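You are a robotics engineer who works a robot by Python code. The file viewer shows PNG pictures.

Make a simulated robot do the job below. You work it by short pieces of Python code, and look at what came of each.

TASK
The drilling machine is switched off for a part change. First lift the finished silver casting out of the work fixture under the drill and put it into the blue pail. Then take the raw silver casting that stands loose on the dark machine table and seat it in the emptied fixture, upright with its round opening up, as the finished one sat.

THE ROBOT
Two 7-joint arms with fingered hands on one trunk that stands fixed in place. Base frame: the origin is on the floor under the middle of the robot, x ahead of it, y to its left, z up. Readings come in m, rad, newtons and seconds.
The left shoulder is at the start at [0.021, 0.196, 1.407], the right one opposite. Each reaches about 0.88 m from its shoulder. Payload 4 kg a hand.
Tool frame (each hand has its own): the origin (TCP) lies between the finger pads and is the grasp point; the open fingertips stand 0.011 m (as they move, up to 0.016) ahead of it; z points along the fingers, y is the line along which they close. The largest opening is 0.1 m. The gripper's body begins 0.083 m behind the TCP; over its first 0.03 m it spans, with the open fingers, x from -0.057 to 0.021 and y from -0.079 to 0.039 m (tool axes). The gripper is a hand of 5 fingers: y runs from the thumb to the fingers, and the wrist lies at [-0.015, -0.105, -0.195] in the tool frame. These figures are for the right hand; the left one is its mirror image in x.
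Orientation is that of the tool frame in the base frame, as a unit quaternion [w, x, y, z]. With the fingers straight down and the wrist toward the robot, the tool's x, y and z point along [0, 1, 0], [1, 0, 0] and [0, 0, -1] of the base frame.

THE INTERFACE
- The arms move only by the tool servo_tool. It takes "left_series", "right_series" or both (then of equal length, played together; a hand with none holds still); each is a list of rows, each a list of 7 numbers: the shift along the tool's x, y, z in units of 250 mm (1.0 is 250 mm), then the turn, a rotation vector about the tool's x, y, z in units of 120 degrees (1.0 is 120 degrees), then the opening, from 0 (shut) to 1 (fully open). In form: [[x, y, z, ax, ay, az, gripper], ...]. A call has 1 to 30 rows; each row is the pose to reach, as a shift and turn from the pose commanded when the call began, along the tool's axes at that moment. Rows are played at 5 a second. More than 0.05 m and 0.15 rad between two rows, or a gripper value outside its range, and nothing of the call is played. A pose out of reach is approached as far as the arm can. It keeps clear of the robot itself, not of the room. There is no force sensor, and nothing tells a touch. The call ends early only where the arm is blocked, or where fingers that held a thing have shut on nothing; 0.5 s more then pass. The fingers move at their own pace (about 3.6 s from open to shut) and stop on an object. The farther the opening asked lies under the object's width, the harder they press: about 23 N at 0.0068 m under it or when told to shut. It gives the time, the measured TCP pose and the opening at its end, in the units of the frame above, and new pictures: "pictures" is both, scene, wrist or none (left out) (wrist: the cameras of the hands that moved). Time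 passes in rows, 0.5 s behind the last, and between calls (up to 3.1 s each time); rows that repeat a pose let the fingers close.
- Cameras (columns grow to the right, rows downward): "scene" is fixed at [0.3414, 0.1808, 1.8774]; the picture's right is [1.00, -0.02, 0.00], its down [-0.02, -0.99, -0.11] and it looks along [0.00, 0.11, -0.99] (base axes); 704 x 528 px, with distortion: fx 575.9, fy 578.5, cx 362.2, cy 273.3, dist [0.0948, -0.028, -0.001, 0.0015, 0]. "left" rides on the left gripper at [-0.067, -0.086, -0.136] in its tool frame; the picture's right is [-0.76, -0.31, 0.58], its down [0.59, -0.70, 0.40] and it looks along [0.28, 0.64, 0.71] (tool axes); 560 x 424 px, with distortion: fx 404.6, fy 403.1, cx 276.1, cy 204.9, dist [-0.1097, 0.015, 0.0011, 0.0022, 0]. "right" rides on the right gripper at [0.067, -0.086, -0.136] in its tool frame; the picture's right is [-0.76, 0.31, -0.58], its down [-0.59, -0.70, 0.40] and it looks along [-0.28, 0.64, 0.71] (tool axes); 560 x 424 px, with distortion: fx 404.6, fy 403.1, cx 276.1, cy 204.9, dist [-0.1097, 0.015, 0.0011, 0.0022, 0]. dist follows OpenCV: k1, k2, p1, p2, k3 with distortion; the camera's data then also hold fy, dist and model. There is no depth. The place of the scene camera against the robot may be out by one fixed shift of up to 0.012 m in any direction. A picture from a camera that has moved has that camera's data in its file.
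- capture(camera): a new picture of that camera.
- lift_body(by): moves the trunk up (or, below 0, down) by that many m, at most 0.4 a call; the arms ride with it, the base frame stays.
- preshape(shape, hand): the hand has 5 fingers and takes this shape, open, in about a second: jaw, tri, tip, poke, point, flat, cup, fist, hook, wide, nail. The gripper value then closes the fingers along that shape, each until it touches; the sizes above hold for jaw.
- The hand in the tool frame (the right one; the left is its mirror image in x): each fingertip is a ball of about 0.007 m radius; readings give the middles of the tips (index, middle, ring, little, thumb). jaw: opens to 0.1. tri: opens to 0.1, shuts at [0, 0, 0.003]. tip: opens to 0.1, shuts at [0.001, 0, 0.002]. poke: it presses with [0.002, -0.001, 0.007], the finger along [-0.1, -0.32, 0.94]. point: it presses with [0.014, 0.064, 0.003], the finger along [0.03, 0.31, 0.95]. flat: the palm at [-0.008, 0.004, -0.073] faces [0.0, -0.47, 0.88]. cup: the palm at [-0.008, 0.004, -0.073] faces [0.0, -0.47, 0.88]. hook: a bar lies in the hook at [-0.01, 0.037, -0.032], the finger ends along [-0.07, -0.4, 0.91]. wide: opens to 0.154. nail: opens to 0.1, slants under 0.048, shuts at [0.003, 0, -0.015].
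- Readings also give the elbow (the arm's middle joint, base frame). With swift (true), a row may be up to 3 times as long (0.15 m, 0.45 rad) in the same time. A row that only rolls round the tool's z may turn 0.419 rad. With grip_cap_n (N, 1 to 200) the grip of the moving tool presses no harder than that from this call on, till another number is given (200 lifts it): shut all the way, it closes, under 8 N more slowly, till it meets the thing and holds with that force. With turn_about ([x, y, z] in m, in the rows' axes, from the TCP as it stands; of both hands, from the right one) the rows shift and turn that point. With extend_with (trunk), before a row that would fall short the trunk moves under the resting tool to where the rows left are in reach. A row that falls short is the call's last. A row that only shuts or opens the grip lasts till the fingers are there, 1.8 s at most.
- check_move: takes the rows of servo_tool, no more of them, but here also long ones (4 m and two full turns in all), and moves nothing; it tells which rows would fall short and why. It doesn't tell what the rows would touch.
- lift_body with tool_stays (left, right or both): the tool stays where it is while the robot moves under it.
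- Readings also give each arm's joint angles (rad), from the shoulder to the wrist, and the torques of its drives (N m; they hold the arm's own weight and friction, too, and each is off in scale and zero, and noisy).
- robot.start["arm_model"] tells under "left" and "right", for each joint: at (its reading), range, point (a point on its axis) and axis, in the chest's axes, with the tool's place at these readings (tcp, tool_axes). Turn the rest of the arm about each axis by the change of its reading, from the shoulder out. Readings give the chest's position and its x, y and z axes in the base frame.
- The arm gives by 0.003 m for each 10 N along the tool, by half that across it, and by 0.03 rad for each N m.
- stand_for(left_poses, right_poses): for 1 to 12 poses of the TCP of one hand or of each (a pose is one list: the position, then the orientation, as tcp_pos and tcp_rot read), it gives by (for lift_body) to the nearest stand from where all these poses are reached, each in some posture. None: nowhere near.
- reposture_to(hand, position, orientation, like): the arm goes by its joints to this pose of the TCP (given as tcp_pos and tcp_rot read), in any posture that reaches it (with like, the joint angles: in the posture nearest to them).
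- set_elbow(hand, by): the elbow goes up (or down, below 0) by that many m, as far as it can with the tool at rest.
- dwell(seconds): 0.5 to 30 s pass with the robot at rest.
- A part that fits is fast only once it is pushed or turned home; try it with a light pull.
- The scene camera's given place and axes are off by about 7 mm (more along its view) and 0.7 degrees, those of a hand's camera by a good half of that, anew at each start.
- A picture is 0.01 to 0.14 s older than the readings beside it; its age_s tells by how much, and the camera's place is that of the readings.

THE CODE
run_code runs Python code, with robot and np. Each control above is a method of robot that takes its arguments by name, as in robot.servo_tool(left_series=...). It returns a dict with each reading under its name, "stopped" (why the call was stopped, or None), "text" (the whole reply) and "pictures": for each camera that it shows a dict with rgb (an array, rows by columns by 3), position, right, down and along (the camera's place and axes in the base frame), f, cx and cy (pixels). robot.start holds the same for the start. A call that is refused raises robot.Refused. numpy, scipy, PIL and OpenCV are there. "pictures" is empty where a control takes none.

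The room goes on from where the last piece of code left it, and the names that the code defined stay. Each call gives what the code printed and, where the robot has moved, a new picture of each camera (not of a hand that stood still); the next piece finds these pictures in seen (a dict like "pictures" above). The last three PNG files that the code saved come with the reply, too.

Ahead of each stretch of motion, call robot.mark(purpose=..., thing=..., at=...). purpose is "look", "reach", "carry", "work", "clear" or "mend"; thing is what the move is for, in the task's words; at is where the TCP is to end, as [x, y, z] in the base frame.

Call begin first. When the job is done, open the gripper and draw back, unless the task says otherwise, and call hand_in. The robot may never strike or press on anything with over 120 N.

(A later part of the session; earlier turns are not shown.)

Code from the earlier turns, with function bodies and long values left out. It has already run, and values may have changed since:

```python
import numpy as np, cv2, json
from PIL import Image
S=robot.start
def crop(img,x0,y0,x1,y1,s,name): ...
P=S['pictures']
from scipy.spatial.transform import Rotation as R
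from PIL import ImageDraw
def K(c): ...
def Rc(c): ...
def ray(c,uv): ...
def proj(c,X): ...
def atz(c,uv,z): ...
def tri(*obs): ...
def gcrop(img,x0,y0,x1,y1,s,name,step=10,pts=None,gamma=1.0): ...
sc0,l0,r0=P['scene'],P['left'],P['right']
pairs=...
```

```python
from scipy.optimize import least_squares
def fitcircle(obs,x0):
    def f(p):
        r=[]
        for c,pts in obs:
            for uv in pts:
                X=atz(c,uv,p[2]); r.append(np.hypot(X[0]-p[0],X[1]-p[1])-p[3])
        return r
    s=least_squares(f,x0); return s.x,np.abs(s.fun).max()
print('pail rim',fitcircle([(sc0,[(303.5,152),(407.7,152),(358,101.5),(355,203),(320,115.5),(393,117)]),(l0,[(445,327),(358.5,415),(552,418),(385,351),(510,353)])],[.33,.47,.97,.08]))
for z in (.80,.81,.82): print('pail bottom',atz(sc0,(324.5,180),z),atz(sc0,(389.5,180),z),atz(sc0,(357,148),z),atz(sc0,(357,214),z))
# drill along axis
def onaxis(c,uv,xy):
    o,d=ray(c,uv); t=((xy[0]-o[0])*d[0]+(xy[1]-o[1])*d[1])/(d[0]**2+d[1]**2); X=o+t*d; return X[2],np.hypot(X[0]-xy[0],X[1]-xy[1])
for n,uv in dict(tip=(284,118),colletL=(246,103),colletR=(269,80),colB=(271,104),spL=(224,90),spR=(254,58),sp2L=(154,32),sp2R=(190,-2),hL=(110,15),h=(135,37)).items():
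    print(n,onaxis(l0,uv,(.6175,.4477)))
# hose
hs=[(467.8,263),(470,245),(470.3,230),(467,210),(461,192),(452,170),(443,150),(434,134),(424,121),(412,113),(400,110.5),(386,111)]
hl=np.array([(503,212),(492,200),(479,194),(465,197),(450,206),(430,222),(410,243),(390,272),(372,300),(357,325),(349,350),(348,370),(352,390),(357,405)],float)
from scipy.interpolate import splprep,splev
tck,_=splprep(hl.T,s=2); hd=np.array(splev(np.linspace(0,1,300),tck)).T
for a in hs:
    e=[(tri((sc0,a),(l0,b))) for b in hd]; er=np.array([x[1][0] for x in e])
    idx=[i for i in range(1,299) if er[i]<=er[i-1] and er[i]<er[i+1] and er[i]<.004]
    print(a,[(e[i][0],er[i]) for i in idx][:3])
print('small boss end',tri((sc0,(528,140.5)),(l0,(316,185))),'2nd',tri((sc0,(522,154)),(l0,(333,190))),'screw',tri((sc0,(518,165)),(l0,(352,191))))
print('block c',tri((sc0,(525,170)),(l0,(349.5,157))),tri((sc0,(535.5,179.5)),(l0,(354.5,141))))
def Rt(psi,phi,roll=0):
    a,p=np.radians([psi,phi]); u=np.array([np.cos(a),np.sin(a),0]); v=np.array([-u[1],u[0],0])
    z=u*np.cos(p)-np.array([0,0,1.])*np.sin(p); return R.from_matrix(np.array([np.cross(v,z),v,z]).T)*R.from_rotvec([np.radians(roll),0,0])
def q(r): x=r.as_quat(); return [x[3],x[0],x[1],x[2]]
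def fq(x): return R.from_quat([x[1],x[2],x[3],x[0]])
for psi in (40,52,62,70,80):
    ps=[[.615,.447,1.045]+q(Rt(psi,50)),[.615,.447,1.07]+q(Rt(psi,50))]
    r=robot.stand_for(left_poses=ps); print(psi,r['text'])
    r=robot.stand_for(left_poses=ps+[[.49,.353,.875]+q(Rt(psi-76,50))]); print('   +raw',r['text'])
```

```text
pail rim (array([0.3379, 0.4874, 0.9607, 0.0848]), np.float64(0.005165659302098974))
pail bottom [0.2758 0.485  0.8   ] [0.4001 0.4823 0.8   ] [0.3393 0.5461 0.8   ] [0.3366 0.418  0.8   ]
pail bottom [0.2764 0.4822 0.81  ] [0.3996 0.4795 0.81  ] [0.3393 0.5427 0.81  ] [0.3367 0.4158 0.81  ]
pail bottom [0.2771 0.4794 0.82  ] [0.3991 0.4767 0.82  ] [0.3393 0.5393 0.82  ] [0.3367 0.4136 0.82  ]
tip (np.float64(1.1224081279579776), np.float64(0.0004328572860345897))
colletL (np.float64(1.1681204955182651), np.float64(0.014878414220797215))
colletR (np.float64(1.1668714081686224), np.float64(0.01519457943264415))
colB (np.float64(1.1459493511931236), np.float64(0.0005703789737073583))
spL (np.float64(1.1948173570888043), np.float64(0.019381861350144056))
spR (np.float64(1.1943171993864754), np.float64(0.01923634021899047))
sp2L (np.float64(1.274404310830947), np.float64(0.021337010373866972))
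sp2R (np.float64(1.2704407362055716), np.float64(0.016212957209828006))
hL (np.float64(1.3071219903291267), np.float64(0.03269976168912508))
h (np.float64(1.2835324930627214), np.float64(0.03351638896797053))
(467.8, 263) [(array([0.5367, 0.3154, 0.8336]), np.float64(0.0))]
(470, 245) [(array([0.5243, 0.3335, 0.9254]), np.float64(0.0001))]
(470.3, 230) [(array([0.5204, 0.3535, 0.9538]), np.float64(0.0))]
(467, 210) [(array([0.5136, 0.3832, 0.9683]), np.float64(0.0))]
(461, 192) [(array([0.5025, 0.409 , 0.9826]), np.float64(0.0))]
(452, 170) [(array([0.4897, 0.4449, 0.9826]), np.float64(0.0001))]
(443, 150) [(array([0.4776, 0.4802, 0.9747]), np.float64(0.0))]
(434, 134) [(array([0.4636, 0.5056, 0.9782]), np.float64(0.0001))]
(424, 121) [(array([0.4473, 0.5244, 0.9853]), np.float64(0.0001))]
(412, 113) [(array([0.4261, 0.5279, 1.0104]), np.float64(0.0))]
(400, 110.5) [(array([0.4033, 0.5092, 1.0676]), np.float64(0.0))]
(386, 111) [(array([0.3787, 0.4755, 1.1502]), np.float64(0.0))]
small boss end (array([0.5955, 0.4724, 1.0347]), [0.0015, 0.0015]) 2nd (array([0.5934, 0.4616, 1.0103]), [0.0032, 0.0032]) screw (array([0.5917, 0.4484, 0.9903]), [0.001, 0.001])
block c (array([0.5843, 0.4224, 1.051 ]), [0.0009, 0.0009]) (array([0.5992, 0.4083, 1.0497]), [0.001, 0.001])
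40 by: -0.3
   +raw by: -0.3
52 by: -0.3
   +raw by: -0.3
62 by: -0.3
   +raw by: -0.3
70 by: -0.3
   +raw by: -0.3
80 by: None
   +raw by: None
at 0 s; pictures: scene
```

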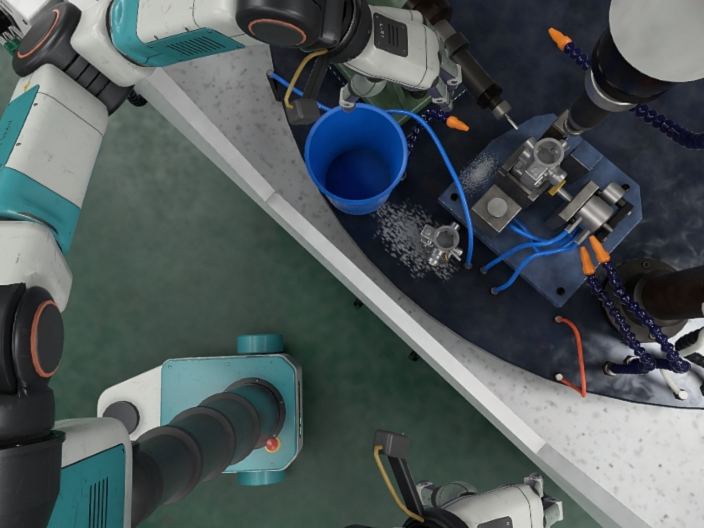

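```python
print('wall corner',tri((sc0,(537,454)),(r0,(178,285))),tri((sc0,(545,444)),(r0,(175,263))))
AM=S['arm_model']['left']
def fk(qj,side='left'):
    A=S['arm_model'][side]; Rm=np.eye(3);t=np.zeros(3);pts=[]
    for i in range(7):
        p=np.array(A['point'][i]);a=np.array(A['axis'][i]);a=a/np.linalg.norm(a)
        pts.append(Rm@p+t)
        Ri=R.from_rotvec(a*(qj[i]-A['at'][i])).as_matrix()
        t=Rm@(p-Ri@p)+t;Rm=Rm@Ri
    return Rm@np.array(A['tcp'])+t,R.from_matrix(Rm@np.array(A['tool_axes']).T),np.array(pts)
lo,hi=np.array(AM['range']).T
def ik(p,r,q0,chest):
    def f(x):
        a,b,_=fk(x); return np.r_[(a+chest-p)*10,(b*r.inv()).as_rotvec()*2,(x-q0)*.01]
    s=least_squares(f,np.clip(q0,lo+.031,hi-.031),bounds=(lo+.03,hi-.03)); a,b,pts=fk(s.x)
    return s.x,np.linalg.norm(a+chest-p),(b*r.inv()).magnitude(),pts+chest
q0=np.array(AM['at']); ch=np.array(S['chest position'])
for dz in (0,-.1,-.2,-.3):
  for psi in (52,62,70):
    x,e,er,pts=ik(np.array([.615,.447,1.045]),Rt(psi,50),q0,ch+[0,0,dz]); print(dz,psi,x.round(2),round(e,4),round(er,3),'elbow',pts[3],'wrist',pts[5])
  x,e,er,pts=ik(np.array([.49,.353,.875]),Rt(-12,50),q0,ch+[0,0,dz]); print(' raw',x.round(2),round(e,4),round(er,3),'elbow',pts[3],'wrist',pts[5])
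for psi in (52,70,85,100):
    r=robot.stand_for(right_poses=[[.615,.447,1.045]+q(Rt(psi,45))]); print('right',psi,r['text'])
```

```text
wall corner (array([ 0.6602, -0.0417,  0.7574]), [0.0075, 0.0075]) (array([ 0.6577, -0.0089,  0.8231]), [0.0038, 0.0038])
0 52 [ 0.87  0.24 -0.32  0.74 -0.5  -1.75  2.66] 0.0 0.0 elbow [0.2965 0.2708 1.213 ] wrist [0.6135 0.2744 1.1848]
0 62 [ 1.14  0.17 -0.53  0.2  -0.29 -1.64  2.91] 0.0012 0.007 elbow [0.3425 0.2396 1.2897] wrist [0.641  0.2766 1.1855]
0 70 [ 1.15  0.16 -0.38  0.19 -0.4  -1.68  2.97] 0.0114 0.063 elbow [0.3442 0.2404 1.2948] wrist [0.6428 0.2803 1.1921]
 raw [ 0.13 -0.37  0.73  1.58 -0.32 -0.52  0.89] 0.0 0.0 elbow [0.0867 0.0912 1.0853] wrist [0.3342 0.2786 1.0147]
-0.1 52 [ 0.91  0.28 -0.28  0.99 -0.55 -1.95  2.46] 0.0 0.0 elbow [0.301  0.2846 1.1256] wrist [0.6136 0.2744 1.1848]
-0.1 62 [ 1.05  0.25 -0.32  0.72 -0.51 -1.98  2.64] 0.0 0.0 elbow [0.326  0.2712 1.164 ] wrist [0.6435 0.2767 1.1848]
-0.1 70 [ 1.27  0.19 -0.49  0.27 -0.32 -1.88  2.86] 0.0002 0.001 elbow [0.3535 0.2482 1.2312] wrist [0.6666 0.2823 1.1849]
 raw [ 0.03 -0.25  0.46  1.89 -0.37 -0.9   1.11] 0.0 0.0 elbow [0.058  0.1264 0.9714] wrist [0.3342 0.2786 1.0147]
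-0.2 52 [ 1.01  0.16 -0.02  1.08 -0.91 -1.98  2.16] 0.0 0.0 elbow [0.3249 0.2507 1.0528] wrist [0.6136 0.2744 1.1847]
-0.2 62 [ 1.13  0.09  0.12  0.84 -1.07 -1.98  2.31] 0.0 0.0 elbow [0.3434 0.2309 1.0892] wrist [0.6435 0.2767 1.1848]
-0.2 70 [ 1.28  0.07  0.23  0.55 -1.16 -1.98  2.51] 0.0 0.0 elbow [0.3569 0.2291 1.1359] wrist [0.6669 0.2824 1.1848]
 raw [ 0.02  0.05  0.23  2.12 -0.31 -1.31  1.34] 0.0 0.0 elbow [0.0591 0.2218 0.8651] wrist [0.3342 0.2786 1.0147]
-0.3 52 [ 1.2   0.09  0.11  1.05 -1.13 -1.98  1.97] 0.0 0.0 elbow [0.3506 0.2297 1.011 ] wrist [0.6136 0.2744 1.1847]
-0.3 62 [ 1.33  0.03  0.27  0.79 -1.31 -1.98  2.16] 0.0 0.0 elbow [0.3609 0.2153 1.0518] wrist [0.6435 0.2767 1.1847]
-0.3 70 [ 1.49  0.03  0.49  0.47 -1.5  -1.98  2.4 ] 0.0001 0.001 elbow [0.365  0.2198 1.1053] wrist [0.6669 0.2824 1.1847]
 raw [ 0.18  0.26  0.14  2.26 -0.21 -1.68  1.4 ] 0.0 0.0 elbow [0.1115 0.2905 0.7876] wrist [0.3342 0.2786 1.0147]
right 52 by: None
right 70 by: None
right 85 by: None
right 100 by: None
at 0 s; pictures: scene
```

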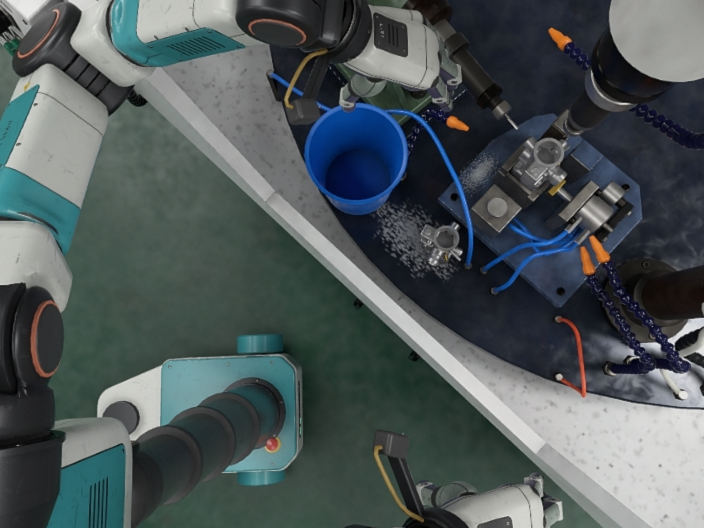

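```python
from scipy.spatial.transform import Slerp, RotationSpline
from scipy.interpolate import CubicSpline, PchipInterpolator
cmd={'p':np.array(S['left_tcp_pos']),'r':fq(S['left_tcp_rot']),'g':1.0}
def rows_of(poses):
    return [[float(v) for v in np.r_[cmd['r'].inv().apply(np.array(p)-cmd['p'])/.25,(cmd['r'].inv()*r).as_rotvec()/np.radians(120),g]] for p,r,g in poses]
for psi,phi in ((52,50),(60,50),(66,50)):
    r=Rt(psi,phi); a=np.radians(psi); u=np.array([np.cos(a),np.sin(a),0])
    G=np.array([.615,.447,1.045])
    o=robot.check_move(left_series=rows_of([(G-.08*u+[0,0,.06],r,1),(G,r,1)])); print(psi,phi,o['text'])
```

```text
52 50 every row is in reach
left fingertips at the last pose, as now bent (base frame): [[0.574, 0.485, 1.05], [0.566, 0.478, 1.036], [0.555, 0.466, 1.028], [0.544, 0.444, 1.034], [0.661, 0.413, 1.044]]
60 50 every row is in reach
left fingertips at the last pose, as now bent (base frame): [[0.569, 0.479, 1.05], [0.562, 0.471, 1.036], [0.553, 0.458, 1.028], [0.545, 0.434, 1.034], [0.665, 0.42, 1.044]]
66 50 left hand would fall short: row 2 (row 2: the arm is stretched; short by 0.023 m and 0.0 rad; the last pose is in reach with the trunk moved by -0.05 m; with extend_with the robot looks for a place from which the rows are in reach)
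left fingertips at the last pose, as now bent (base frame): [[0.566, 0.474, 1.05], [0.56, 0.465, 1.036], [0.553, 0.452, 1.028], [0.547, 0.427, 1.034], [0.668, 0.426, 1.044]]
at 0 s; pictures: scene
```

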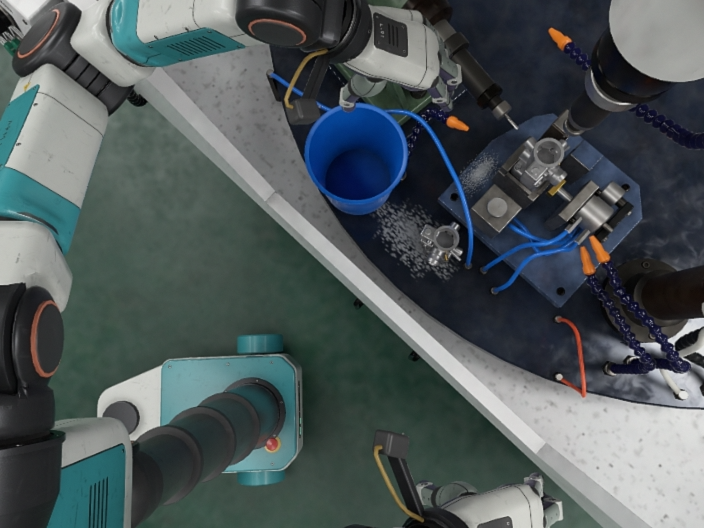

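```python
def uv_(psi):
    a=np.radians(psi); return np.array([np.cos(a),np.sin(a),0]),np.array([-np.sin(a),np.cos(a),0])
Z=np.array([0,0,1.])
r_t0=fq(S['left_tcp_rot']); p_t0=np.array(S['left_tcp_pos'])
cam_t=r_t0.inv().apply(l0['position']-p_t0); cam_R=r_t0.inv().as_matrix()@Rc(l0); print(cam_t,cam_R.T)
def camat(p,r):
    c={k:l0[k] for k in ('f','fy','cx','cy','dist')}; M=r.as_matrix()@cam_R
    c.update(position=p+r.apply(cam_t),right=M[:,0],down=M[:,1],along=M[:,2]); return c
G=np.array([.6175,.4475,1.047]); u,v=uv_(63)
for b,h in ((.12,.08),(.08,.05),(.05,.035),(0,0)):
    c=camat(G-b*u+h*Z,Rt(63,50)); print(b,h,proj(c,[[.6175,.4475,1.0555],[.62,.398,.96],[.57,.452,.975],[.6175,.4475,1.12],[.49,.353,.886]]).round(0).tolist())
for dz in (-.06,-.09,-.12):
    qq=q0
    for n,p,r in (('pre',G-.08*u+.05*Z,Rt(63,50)),('G',G,Rt(63,50)),('G66',G,Rt(66,52)),('pail',np.array([.35,.485,1.08]),Rt(10,80)),('pail',np.array([.35,.485,.89]),Rt(10,80)),('raw',np.array([.49,.353,.878]),Rt(-12,50))):
        qq,e,er,pts=ik(p,r,qq,ch+[0,0,dz]); print(dz,n,qq.round(2),round(e,4),round(er,3),'elbow',pts[3],'wrist',pts[5])
```

```text
[-0.0657 -0.0862 -0.1362] [[-0.7567 -0.3069  0.5773]
 [ 0.5891 -0.703   0.3984]
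 [ 0.2835  0.6416  0.7127]]
0.12 0.08 [[454.0, 295.0], [377.0, 402.0], [371.0, 306.0], [499.0, 231.0], [224.0, 360.0]]
0.08 0.05 [[415.0, 286.0], [335.0, 407.0], [333.0, 300.0], [458.0, 207.0], [179.0, 359.0]]
0.05 0.035 [[373.0, 285.0], [294.0, 415.0], [297.0, 301.0], [409.0, 196.0], [142.0, 361.0]]
0 0 [[283.0, 270.0], [211.0, 425.0], [226.0, 292.0], [296.0, 145.0], [69.0, 360.0]]
-0.06 pre [ 0.9  -0.1   0.21  1.05 -1.22 -1.98  2.38] 0.0 0.0 elbow [0.307  0.1703 1.1559] wrist [0.6127 0.2065 1.2368]
-0.06 G [ 1.07  0.05  0.29  0.53 -1.14 -1.74  2.63] 0.0 0.0 elbow [0.3362 0.2238 1.2094] wrist [0.649  0.2778 1.1868]
-0.06 G66 [ 1.23  0.1   0.32  0.21 -1.12 -1.72  2.78] 0.0001 0.001 elbow [0.3523 0.2408 1.2616] wrist [0.6597 0.2842 1.1915]
-0.06 pail [ 0.32  0.1   0.55  2.2  -0.67 -1.98  0.79] 0.0 0.0 elbow [0.1516 0.2457 1.0314] wrist [0.3204 0.3729 1.2694]
-0.06 pail [ 0.06 -0.06  0.6   1.88 -0.59 -1.46  1.12] 0.0 0.0 elbow [0.0681 0.1934 1.0053] wrist [0.3203 0.3729 1.0795]
-0.06 raw [-0.02 -0.17  0.41  1.79 -0.4  -0.82  1.25] 0.0 0.0 elbow [0.0436 0.1492 1.0061] wrist [0.3342 0.2785 1.0177]
-0.09 pre [ 0.94 -0.13  0.26  1.08 -1.31 -1.98  2.3 ] 0.0 0.0 elbow [0.3136 0.161  1.1378] wrist [0.6127 0.2065 1.2368]
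-0.09 G [ 1.08  0.02  0.35  0.63 -1.22 -1.77  2.53] 0.0 0.0 elbow [0.337  0.2156 1.1799] wrist [0.649  0.2778 1.1868]
-0.09 G66 [ 1.17  0.05  0.37  0.46 -1.2  -1.79  2.62] 0.0 0.0 elbow [0.3474 0.2267 1.2094] wrist [0.6599 0.2842 1.1915]
-0.09 pail [ 0.44  0.05  0.59  2.21 -0.79 -1.98  0.64] 0.0 0.0 elbow [0.189  0.2295 1.0174] wrist [0.3204 0.3729 1.2694]
-0.09 pail [ 0.15 -0.13  0.68  1.95 -0.66 -1.47  0.98] 0.0 0.0 elbow [0.0955 0.1702 0.9812] wrist [0.3203 0.3729 1.0795]
-0.09 raw [ 0.03 -0.26  0.49  1.87 -0.37 -0.87  1.09] 0.0 0.0 elbow [0.0598 0.1212 0.9827] wrist [0.3342 0.2785 1.0177]
-0.12 pre [ 0.98 -0.15  0.3   1.11 -1.39 -1.98  2.24] 0.0 0.0 elbow [0.3207 0.1534 1.1218] wrist [0.6127 0.2065 1.2368]
-0.12 G [ 1.1   0.    0.39  0.7  -1.29 -1.79  2.45] 0.0 0.0 elbow [0.3399 0.2085 1.1561] wrist [0.6491 0.2778 1.1868]
-0.12 G66 [ 1.18  0.03  0.42  0.55 -1.27 -1.82  2.53] 0.0 0.0 elbow [0.3485 0.219  1.1812] wrist [0.6599 0.2842 1.1915]
-0.12 pail [ 0.55  0.01  0.62  2.22 -0.9  -1.98  0.51] 0.0 0.0 elbow [0.2229 0.2195 1.0081] wrist [0.3204 0.3729 1.2694]
-0.12 pail [ 0.24 -0.19  0.74  2.02 -0.72 -1.49  0.85] 0.0 0.0 elbow [0.1228 0.1537 0.9602] wrist [0.3203 0.3729 1.0795]
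-0.12 raw [ 0.1  -0.34  0.55  1.95 -0.36 -0.92  0.95] 0.0 0.0 elbow [0.0786 0.0973 0.9618] wrist [0.3342 0.2785 1.0177]
at 0 s; pictures: none, as the robot has not moved
```

```python
def plan(wps,vstep=.035,rstep=.13,nmin=3,ease=(True,True)):
    W=np.array([cur]+[list(w) for w in wps],float)
    d=[max(np.linalg.norm(W[i+1,:3]-W[i,:3])/vstep,(Rt(*W[i+1,3:6])*Rt(*W[i,3:6]).inv()).magnitude()/rstep,.05) for i in range(len(W)-1)]
    s=np.r_[0,np.cumsum(d)]; f=PchipInterpolator(s,W)
    ss=np.linspace(0,s[-1],400); D=f(ss); Rs=[Rt(*x[3:6]) for x in D]
    c=np.r_[0,np.cumsum([max(np.linalg.norm(D[i+1,:3]-D[i,:3])/vstep,(Rs[i+1]*Rs[i].inv()).magnitude()/rstep,1e-6) for i in range(399)])]
    n=nmin
    while True:
        w=np.ones(n)
        if ease[0]: w=np.minimum(w,(np.arange(n)+.8)/2.3)
        if ease[1]: w=np.minimum(w,(np.arange(n)[::-1]+.8)/2.3)
        if w.sum()>=c[-1]: break
        n+=1
    return f(np.interp(np.cumsum(w)/w.sum()*c[-1],c,ss))
def torows(T): return rows_of([(t[:3],Rt(*t[3:6]),float(np.clip(t[6],0,1))) for t in T])
def show(o):
    r=fq(o['left_tcp_rot'])
    print('t',o['t'],'stopped',o['stopped'],'pos',o['left_tcp_pos'],'err mm',((np.array(o['left_tcp_pos'])-cmd['p'])*1000).round(1),'rot err deg',np.degrees((r*cmd['r'].inv()).as_rotvec()).round(2),'w',o['left_width'])
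    print(' q',o['left_joint angles'],'tau',o['left_joint torques'],'elbow',o['left_elbow'],'chest',o['chest position']); print(' tips',o['left_fingertips'])
log=[]
def go(T,pictures='both',**kw):
    global cur
    o=robot.servo_tool(left_series=torows(T),pictures=pictures,**kw)
    cur=list(T[-1]); cmd.update(p=np.array(T[-1][:3]),r=Rt(*T[-1][3:6]),g=T[-1][6]); log.append(o); show(o); return o
pre=G-.08*u+.05*Z
robot.mark(purpose='reach',thing='finished silver casting',at=[float(x) for x in G])
o=robot.lift_body(by=-0.07); print(o['text'])
cmd['p']=np.array(o['left_tcp_pos']); cmd['r']=fq(o['left_tcp_rot'])
cur=list(cmd['p'])+[-90,90,0,1.0]; print((Rt(-90,90)*cmd['r'].inv()).as_rotvec())
T=plan([[.48,.405,1.15,-13,72,0,.85],list(pre)+[63,50,0,.72]],rstep=.135); print(len(T)); print(T[::3])
print(robot.check_move(left_series=torows(T))['text'])
```

```text
t: 1.5
left_tcp_pos: [0.3833, 0.4579, 1.1785]
left_tcp_rot: [-0.001, 0.707, 0.707, -0.001]
left_width: 0.0997
left_shape: jaw
left_fingertips: [[-0.0063, 0.0552, -0.0001], [0.0105, 0.0575, 0.0048], [0.0287, 0.0574, 0.0003], [0.0437, 0.0531, -0.0215], [0.0003, -0.0572, 0.0032]]
left_joint angles: [-0.098, 1.007, 0.66, 2.117, 1.138, -1.634, 0.161]
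left_joint torques: [10.44, 8.36, 7.66, 1.73, 0.08, 1.07, 0.01]
left_elbow: [0.0276, 0.4977, 1.1768]
right_tcp_pos: [0.4489, 0.0335, 1.2019]
right_tcp_rot: [0.0, 0.707, 0.707, 0.001]
right_width: 0.0999
right_shape: jaw
right_fingertips: [[0.0059, 0.0554, -0.0002], [-0.011, 0.0573, 0.0038], [-0.0278, 0.0567, -0.0006], [-0.043, 0.053, -0.0215], [0.0002, -0.0584, 0.0026]]
right_joint angles: [1.707, 0.393, -1.543, 2.07, -2.079, 1.644, -1.491]
right_joint torques: [18.09, 0.04, 6.1, -2.67, -1.03, 0.15, 0.15]
right_elbow: [0.3493, -0.3002, 1.3885]
trunk travel left (down, up): [-0.543, 0.204]
chest position: [0.0027, -0.0013, 1.3471]
chest axes: [[0.9999, 0.0001, -0.0117], [-0.0001, 1.0, 0.0003], [0.0117, -0.0003, 0.9999]]
stopped: the arm was blocked; the commanded pose is now the measured one
[-0.     -0.0028  0.    ]
23
[[  0.3864   0.4558   1.178  -87.4655  89.4745   0.       0.9948]
 [  0.4113   0.4396   1.1724 -67.2252  85.1043   0.       0.9537]
 [  0.4385   0.4239   1.1645 -45.4734  80.0803   0.       0.911 ]
 [  0.4661   0.4106   1.1551 -23.7924  74.7585   0.       0.8699]
 [  0.494    0.3998   1.1444  -2.1839  69.1503   0.       0.8305]
 [  0.5223   0.3904   1.131   19.3308  63.1923   0.       0.7926]
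 [  0.551    0.3824   1.1154  40.7495  56.8976   0.       0.7562]
 [  0.5778   0.3768   1.0991  60.5326  50.7821   0.       0.7239]]
left hand would fall short: row 19, 20, 21, 22, 23 (row 19: joint 6, 7 at its end (1 is at the shoulder); short by 0.013 m and 0.157 rad; another posture of the arm reaches the last pose; with extend_with the robot looks for a place from which the rows are in reach)
left fingertips at the last pose, as now bent (base frame): [[0.535, 0.406, 1.102], [0.528, 0.397, 1.088], [0.52, 0.384, 1.08], [0.513, 0.359, 1.086], [0.634, 0.352, 1.096]]
at 2 s; pictures: scene, right, left
```

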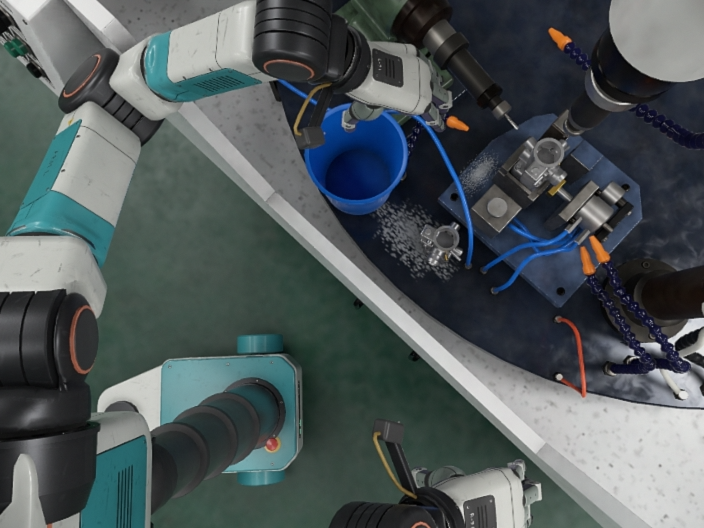

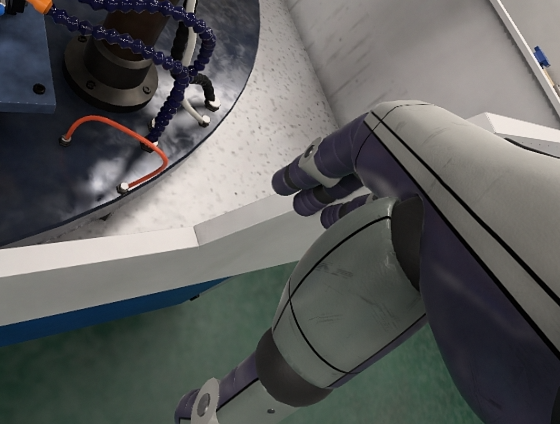

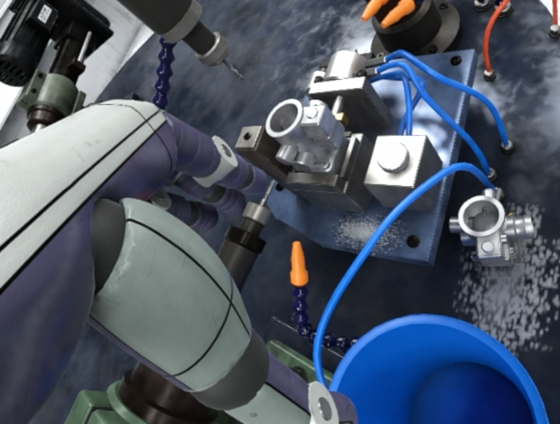

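```python
sc1,l1,r1=seen['scene'],seen['left'],seen['right']
o1=o
gcrop(sc1['rgb'],0,0,300,240,4,'a.png',step=20,gamma=.8,pts=proj(sc1,[o['left_elbow']]))
gcrop(sc0['rgb'],0,0,300,240,4,'b.png',step=20,gamma=.8,pts=proj(sc1,[S['left_elbow']]))
gcrop(l1['rgb'],200,40,420,240,5,'c.png',step=10,gamma=.9)
print(l1['position'],l1['age_s'])
```

```text
[0.2966 0.3902 1.3148] 0.032
at 2 s; pictures: a.png, b.png, c.png
```

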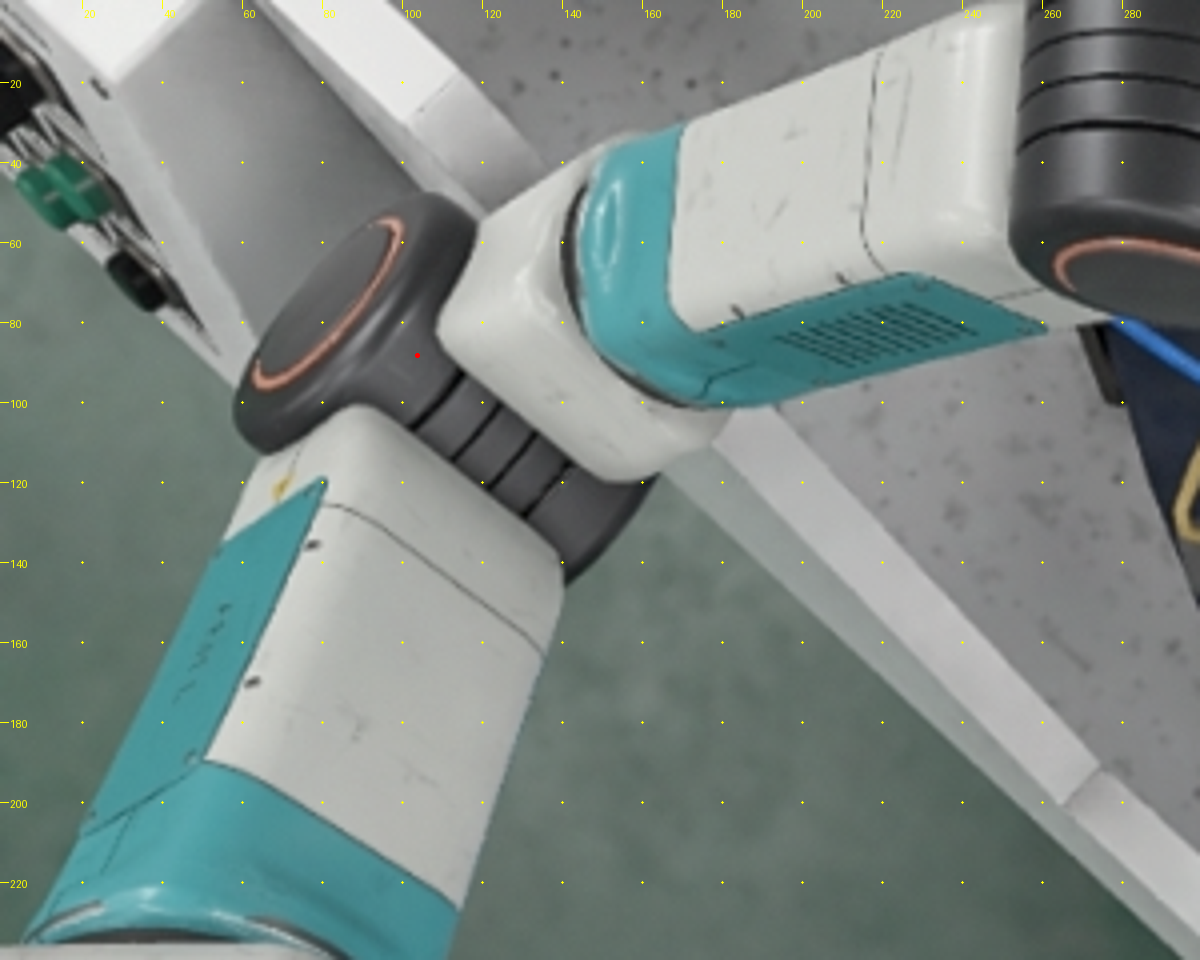

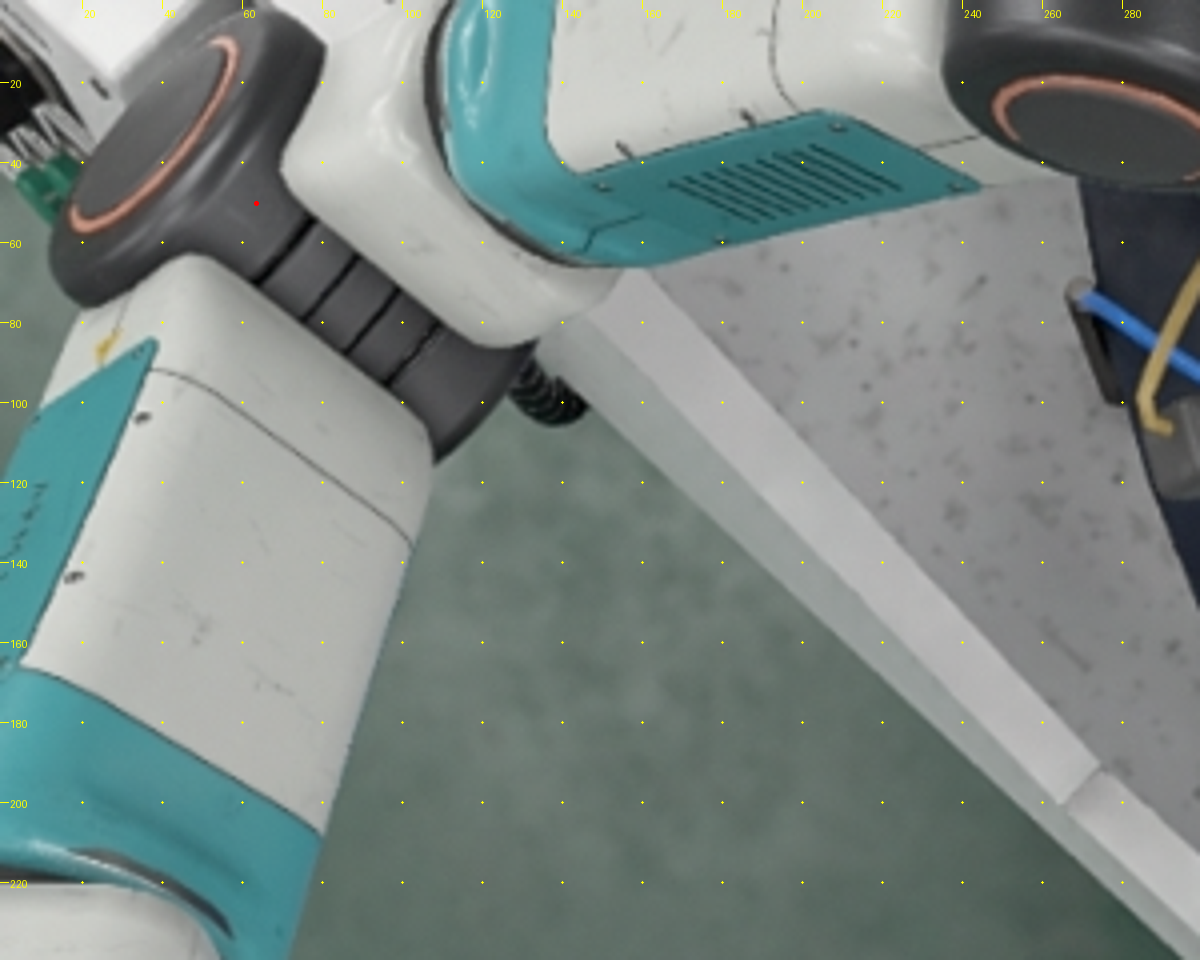

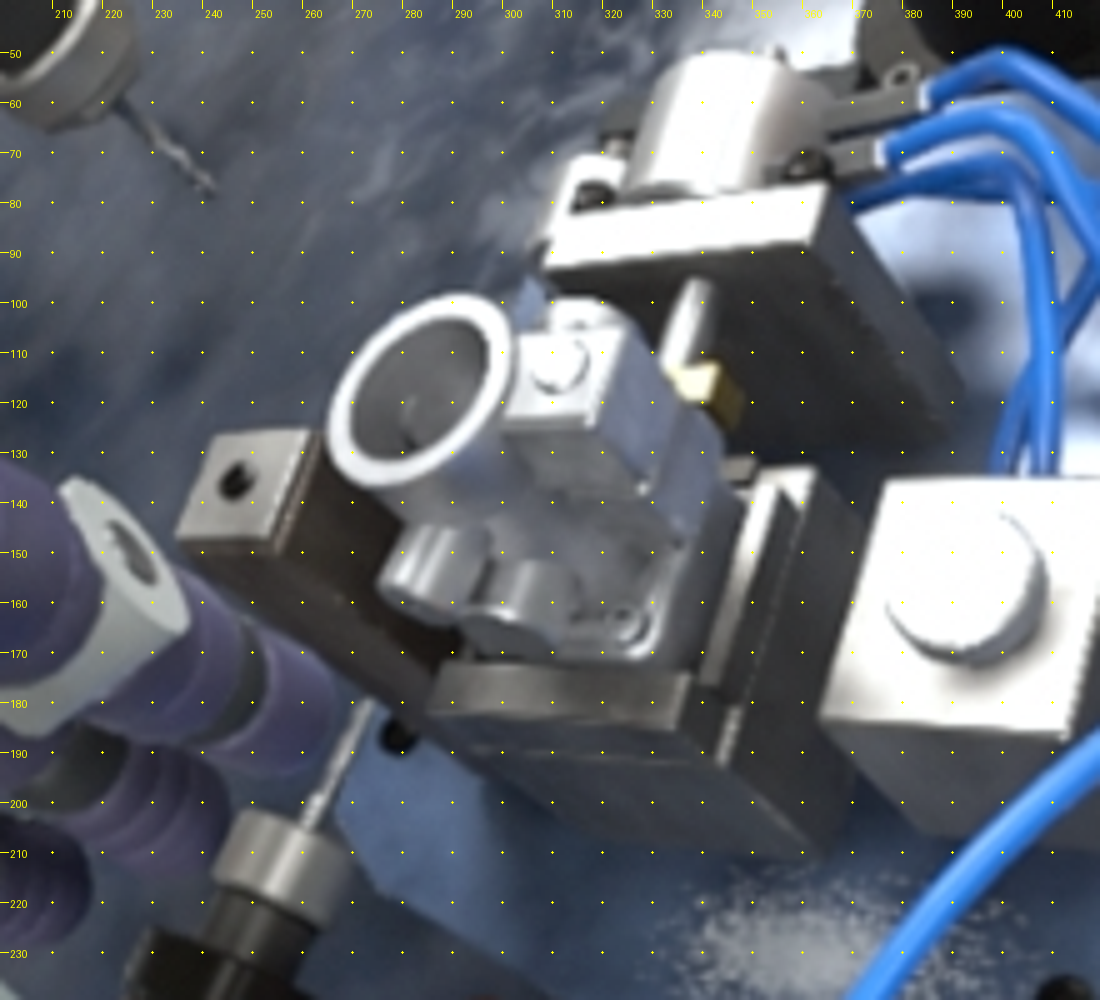

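```python
def chk(T):
    t=robot.check_move(left_series=torows(T))['text']; return t.split('\nleft fingertips')[0]
uf,vf=uv_(50)
for psip,phip,psi,phi in ((50,50,63,50),(45,50,63,50),(45,45,63,45),(55,45,63,45),(40,50,58,50),(50,40,63,40)):
    pre=G-.08*uf+.05*Z
    T=plan([[.48,.41,1.15,-20,72,0,.85],list(pre)+[psip,phip,0,.72],list(G-.03*uf+.03*Z)+[psi-4,phi,0,.72],list(G)+[psi,phi,0,.72]],rstep=.135)
    print(psip,phip,psi,phi,len(T),chk(T))
```

```text
50 50 63 50 24 left hand would fall short: row 18, 19, 20, 21, 22, 23, 24 (row 18: joint 6, 7 at its end (1 is at the shoulder); short by 0.008 m and 0.105 rad; another posture of the arm reaches the last pose; with extend_with the robot looks for a place from which the rows are in reach)
45 50 63 50 24 left hand would fall short: row 18, 19, 20, 21, 22, 23, 24 (row 18: joint 6, 7 at its end (1 is at the shoulder); short by 0.004 m and 0.052 rad; another posture of the arm reaches the last pose; with extend_with the robot looks for a place from which the rows are in reach)
45 45 63 45 24 left hand would fall short: row 18, 19, 20, 21, 22, 23, 24 (row 18: joint 6, 7 at its end (1 is at the shoulder); short by 0.005 m and 0.07 rad; another posture of the arm reaches the last pose; with extend_with the robot looks for a place from which the rows are in reach)
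55 45 63 45 25 left hand would fall short: row 18, 19, 20, 21, 22, 23, 24, 25 (row 18: joint 6, 7 at its end (1 is at the shoulder); short by 0.005 m and 0.087 rad; another posture of the arm reaches the last pose; with extend_with the robot looks for a place from which the rows are in reach)
40 50 58 50 23 left hand would fall short: row 18, 19, 20, 21, 22 (row 18: joint 6, 7 at its end (1 is at the shoulder); short by 0.006 m and 0.07 rad; another posture of the arm reaches the last pose; with extend_with the robot looks for a place from which the rows are in reach)
50 40 63 40 24 left hand would fall short: row 18, 19, 20, 21, 22, 23, 24 (row 18: joint 6, 7 at its end (1 is at the shoulder); short by 0.011 m and 0.157 rad; another posture of the arm reaches the last pose; with extend_with the robot looks for a place from which the rows are in reach)
at 2 s; pictures: scene
```

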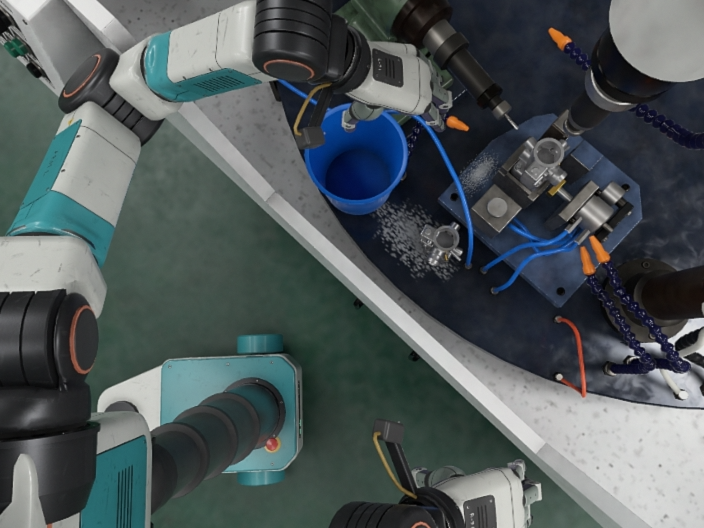

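```python
ch1=np.array(o1['chest position'])
def iksw(p,r,sw,qi,chest):
    def swv(pts):
        s,e,w=pts[1],pts[3],pts[5]; n=(w-s)/np.linalg.norm(w-s); dn=-Z+n*n[2]; dn/=np.linalg.norm(dn); lf=np.cross(n,dn)
        return np.arctan2((e-s)@lf,(e-s)@dn)
    def f(x):
        a,b,pts=fk(x); return np.r_[(a+chest-p)*10,(b*r.inv()).as_rotvec()*2,swv(pts)-np.radians(sw)]
    s=least_squares(f,qi); return s.x,np.abs(s.fun).max(),fk(s.x)[2][3]+chest
qi=np.array([1.07,0.05,0.29,0.53,-1.14,-1.74,2.63])
for n,p,r in (('pre50',G-.08*uf+.05*Z,Rt(50,50)),('pre63',G-.08*uf+.05*Z,Rt(63,50)),('G63',G,Rt(63,50)),('G55',G,Rt(55,50))):
    for sw in (-20,0,20,40,60,80):
        x,e,el=iksw(p,r,sw,qi,ch1); print(n,sw,x.round(2),round(e,3),el)
pre=G-.08*uf+.05*Z
for psi in (45,52,60):
    print(psi,robot.check_move(left_series=rows_of([(pre,Rt(psi,50),1),(G,Rt(63,50),1)]))['text'].split('\nleft fing')[0])
```

```text
pre50 -20 [ 0.74 -0.19  0.31  1.38 -1.31 -1.76  2.07] 0.0 [0.2729 0.1399 1.1176]
pre50 0 [ 0.71  0.02  0.03  1.38 -1.02 -1.97  2.16] 0.0 [0.2684 0.2034 1.1066]
pre50 20 [ 0.73  0.23 -0.25  1.38 -0.68 -2.15  2.33] 0.0 [0.2684 0.2671 1.1176]
pre50 40 [ 0.82  0.43 -0.56  1.38 -0.26 -2.25  2.59] 0.0 [0.2729 0.3233 1.1492]
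pre50 60 [ 0.99  0.59 -0.92  1.38  0.19 -2.26  2.88] 0.0 [0.2814 0.3652 1.1977]
pre50 80 [ 1.22  0.68 -1.34  1.38  0.61 -2.17  3.15] 0.0 [0.2929 0.3877 1.2572]
pre63 -20 [ 0.86 -0.15  0.33  1.15 -1.35 -1.91  2.3 ] 0.0 [0.2991 0.1524 1.1469]
pre63 0 [ 0.83  0.03  0.03  1.15 -1.02 -2.09  2.38] 0.0 [0.2954 0.205  1.1377]
pre63 20 [ 0.85  0.21 -0.28  1.15 -0.65 -2.24  2.54] 0.0 [0.2951 0.2578 1.1469]
pre63 40 [ 0.93  0.37 -0.6   1.15 -0.2  -2.32  2.77] 0.0 [0.2984 0.3044 1.1732]
pre63 60 [ 1.07  0.51 -0.95  1.15  0.27 -2.31  3.04] 0.0 [0.3048 0.3391 1.2135]
pre63 80 [ 1.27  0.58 -1.35  1.15  0.7  -2.22  3.27] 0.0 [0.3137 0.3578 1.263 ]
G63 -20 [ 1.08  0.03  0.4   0.54 -1.24 -1.71  2.61] 0.0 [0.3377 0.2164 1.2107]
G63 0 [ 1.06  0.12  0.06  0.54 -0.9  -1.8   2.66] 0.0 [0.3342 0.236  1.2072]
G63 20 [ 1.07  0.2  -0.28  0.54 -0.55 -1.86  2.73] 0.0 [0.3324 0.2559 1.2107]
G63 40 [ 1.11  0.28 -0.62  0.54 -0.18 -1.89  2.83] 0.0 [0.3326 0.2737 1.2205]
G63 60 [ 1.18  0.35 -0.98  0.54  0.19 -1.89  2.93] 0.0 [0.3347 0.2871 1.2355]
G63 80 [ 1.26  0.38 -1.35  0.54  0.55 -1.86  3.02] 0.0 [0.3384 0.2946 1.254 ]
G55 -20 [ 0.94 -0.02  0.4   0.83 -1.26 -1.64  2.39] 0.0 [0.3168 0.198  1.1689]
G55 0 [ 0.91  0.11  0.08  0.82 -0.93 -1.77  2.46] 0.0 [0.3105 0.2331 1.1628]
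G55 20 [ 0.92  0.24 -0.24  0.82 -0.58 -1.87  2.56] 0.0 [0.3074 0.2687 1.1689]
G55 40 [ 0.98  0.36 -0.58  0.82 -0.22 -1.93  2.71] 0.0 [0.3078 0.3003 1.1864]
G55 60 [ 1.08  0.46 -0.95  0.82  0.15 -1.93  2.86] 0.0 [0.3118 0.3243 1.2132]
G55 80 [ 1.22  0.51 -1.33  0.82  0.52 -1.88  3.  ] 0.0 [0.3188 0.3377 1.2461]
45 every row is in reach
52 every row is in reach
60 every row is in reach
at 2 s; pictures: scene
```

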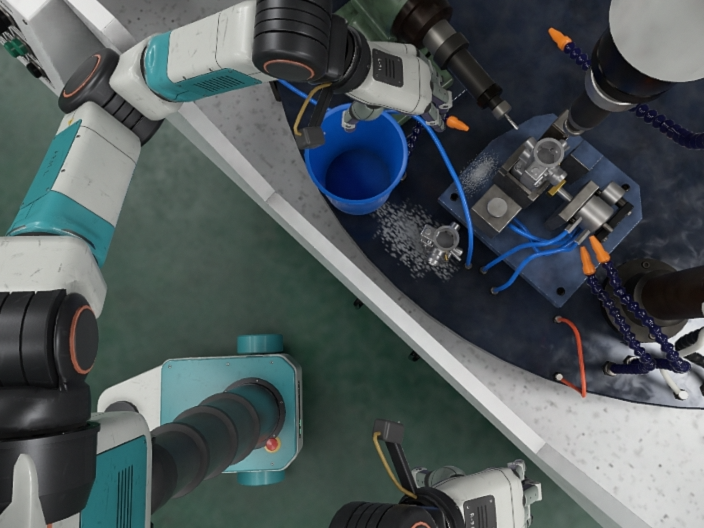

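```python
def toppr(r,guess):
    s=least_squares(lambda x:(Rt(*x)*r.inv()).as_rotvec(),guess); return s.x
def slerpT(p1,ppr1,g1,n,ease=(True,True),pw=1.0):
    w=np.ones(n)
    if ease[0]: w=np.minimum(w,(np.arange(n)+.8)/2.3)
    if ease[1]: w=np.minimum(w,(np.arange(n)[::-1]+.8)/2.3)
    s=np.clip(np.cumsum(w)/w.sum(),0,1); sl=Slerp([0,1],R.concatenate([cmd['r'],Rt(*ppr1)])); out=[];gs=np.array(ppr1,float)
    for t in s[::-1]:
        gs=toppr(sl(t),gs); out.append(np.r_[cmd['p']+(np.array(p1)-cmd['p'])*t**pw,gs,cmd['g']+(g1-cmd['g'])*t])
    return np.array(out[::-1])
for psi in (45,52,60):
  for n in (22,26,30):
    T=slerpT(pre,[psi,50,0],.72,n); print(psi,n,chk(T))
print(slerpT(pre,[52,50,0],.72,22)[::3])
```

```text
45 22 every row is in reach
45 26 every row is in reach
45 30 every row is in reach
52 22 every row is in reach
52 26 every row is in reach
52 30 every row is in reach
60 22 every row is in reach
60 26 every row is in reach
60 30 every row is in reach
[[  0.3864   0.4567   1.1771 -87.6882  89.6964  -0.6751   0.9952]
 [  0.4115   0.4468   1.1659 -69.3769  86.1199  -6.8063   0.9567]
 [  0.4386   0.4362   1.1538 -49.9843  80.3398 -11.8435   0.9153]
 [  0.4657   0.4256   1.1418 -30.6566  73.2297 -14.7243   0.8738]
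 [  0.4927   0.415    1.1297 -10.766   65.5916 -14.9997   0.8324]
 [  0.5198   0.4044   1.1176  10.5251  58.3491 -12.2317   0.7909]
 [  0.5469   0.3938   1.1056  33.9709  52.5772  -6.1437   0.7494]
 [  0.5661   0.3862   1.097   52.      50.       0.       0.72  ]]
at 2 s; pictures: scene
```

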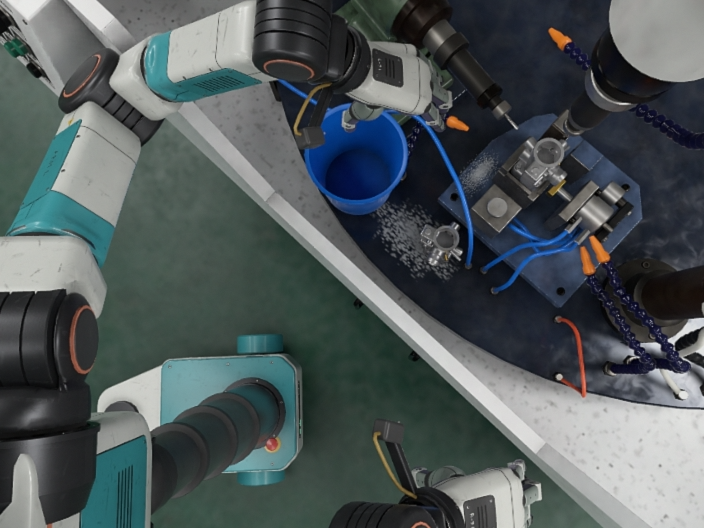

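```python
def seg(a,b,r,n=6): return [list(np.array(a)+(np.array(b)-np.array(a))*t)+[r] for t in np.linspace(0,1,n)]
def hand(g):
    w=g*.05+.007; s=[]
    for x,zt in ((-.0063,0),(.0105,.004),(.0285,0),(.044,-.015)):
        xm=x*1.15-.002; pip=(xm,.034+.4*w,-.038+zt*.5); s+=seg((x,w,zt),pip,.009)+seg(pip,(xm,.022,-.078),.012)
        s+=seg((xm*.9,.022,-.08),(xm*.7+.005,-.05,-.112),.017)
    s+=seg((0,-w,.003),(-.004,-.03-.45*w,-.035),.010)+seg((-.004,-.03-.45*w,-.035),(-.005,-.035,-.09),.015)
    s+=seg((.015,-.06,-.135),(.015,-.105,-.195),.042)+[[.015,-.105,-.195,.065]]+[[-.072,-.095,-.148,.03]]
    return np.array(s)
def dcyl(P,c,r,z0,z1,r1=None):
    rr=r if r1 is None else r+(r1-r)*np.clip((P[:,2]-z0)/(z1-z0),0,1)
    a=np.hypot(P[:,0]-c[0],P[:,1]-c[1])-rr; b=np.maximum(z0-P[:,2],P[:,2]-z1)
    return np.where((a>0)&(b>0),np.hypot(a,b),np.maximum(a,b))
def dpoly(P,L,r):
    L=np.array(L);d=[]
    for a,b in zip(L[:-1],L[1:]):
        t=np.clip((P-a)@(b-a)/((b-a)@(b-a)),0,1); d.append(np.linalg.norm(P-a-t[:,None]*(b-a),axis=1)-r)
    return np.min(d,0)
ENV=dict(ax=np.array([.6175,.4477]),dz=0.,pail=[.338,.485,.96,.084,.80,.064],
 hose=[(.538,.314,.81),(.5243,.3335,.9254),(.5204,.3535,.9538),(.5136,.3832,.9683),(.5025,.409,.9826),(.4897,.4449,.9826),(.4776,.4802,.9747),(.4636,.5056,.978)])
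def dists(P):
    ax=ENV['ax'];dz=ENV['dz'];px,py,pz,pr,pb,pbr=ENV['pail']; of=np.r_[ax-[.6175,.4477],dz]; Q=P-of
    rad=np.hypot(P[:,0]-px,P[:,1]-py); P2=np.c_[rad,P[:,2],0*rad]
    return dict(drill=np.min([dcyl(P,ax,.003,1.122+dz,1.16),dcyl(P,ax,.015,1.152+dz,1.19),dcyl(P,ax,.022,1.185+dz,1.28),dcyl(P,ax,.036,1.27+dz,1.32),dcyl(P,ax,.055,1.31+dz,1.6)],0),
     post=dcyl(Q,(.645,.492),.018,.9,1.047),side=np.minimum(dpoly(Q,[(.581,.493,1.031),(.56,.517,1.031)],.003),dpoly(Q,[(.55,.53,1.031),(.45,.65,1.031)],.025)),
     clamp=dpoly(Q,[(.652,.368,.98),(.702,.419,.98)],.016),nozz=np.minimum(dpoly(Q,[(.669,.311,1.024),(.68,.27,1.04),(.73,.18,1.0)],.011),dpoly(Q,[(.675,.323,1.045),(.69,.28,1.06),(.76,.18,1.03)],.011)),
     nozzL=dpoly(Q,[(.511,.501,1.02),(.48,.51,1.02),(.44,.52,1.0)],.011),knob=dcyl(Q,(.561,.387),.038,.9,.972),hose=dpoly(P,ENV['hose'],.005),
     pail=dpoly(P2,[(0,pb,0),(pbr,pb,0),(pr-.003,pz,0)],.004))
def clear(T,extra=None):
    best={}
    T=np.array(T); 
    if len(T)>1: T=np.array([T[i]+(T[i+1]-T[i])*s for i in range(len(T)-1) for s in (0,.33,.66)]+[T[-1]])
    for i,t in enumerate(T):
        H=hand(t[6]) if extra is None else extra
        P=Rt(*t[3:6]).apply(H[:,:3])+t[:3]
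        for k,d in dists(P).items():
            d=d-H[:,3]; j=d.argmin()
            if k not in best or d[j]<best[k][0]: best[k]=(d[j],i/3,H[j,:3])
    return {k:(round(float(v[0]),3),round(v[1],1),v[2].round(3).tolist()) for k,v in best.items() if v[0]<.06}
pre=G-.075*uf+.05*Z
T=slerpT(pre,[56,50,0],.72,23); c=chk(T); cl=clear(T); print(c,cl); print(clear([list(G)+[63,50,0,.72]]))
if c.startswith('every') and min([v[0] for v in cl.values()]+[1])>.025:
    o=go(T)
```

```text
every row is in reach {}
{'drill': (0.031, 0.0, [-0.008, 0.022, -0.08]), 'post': (0.035, 0.0, [0.0, -0.043, 0.003]), 'side': (0.018, 0.0, [-0.006, 0.043, 0.0]), 'clamp': (0.05, 0.0, [0.0, -0.043, 0.003]), 'nozz': (0.055, 0.0, [0.015, -0.06, -0.135]), 'nozzL': (0.058, 0.0, [0.01, 0.043, 0.004]), 'knob': (0.049, 0.0, [0.044, 0.043, -0.015])}
t 3.6 stopped stopped in row 8 (left hand): the arm was blocked; the commanded pose is now the measured one pos [0.4343, 0.4385, 1.158] err mm [-135.    48.5   61. ] rot err deg [  11.74   36.93 -100.91] w 0.0763
 q [0.012, 0.88, 0.356, 2.276, 0.497, -1.63, 0.881] tau [11.42, 7.13, 6.97, 2.77, -0.33, 1.07, -0.03] elbow [0.0509, 0.466, 1.1378] chest [0.0034, -0.0015, 1.3475]
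 tips [[-0.0062, 0.0458, 0.0034], [0.011, 0.0485, 0.0035], [0.0274, 0.0525, -0.0002], [0.0429, 0.0508, -0.0193], [0.0002, -0.0387, 0.0038]]
at 4 s; pictures: scene, left
```

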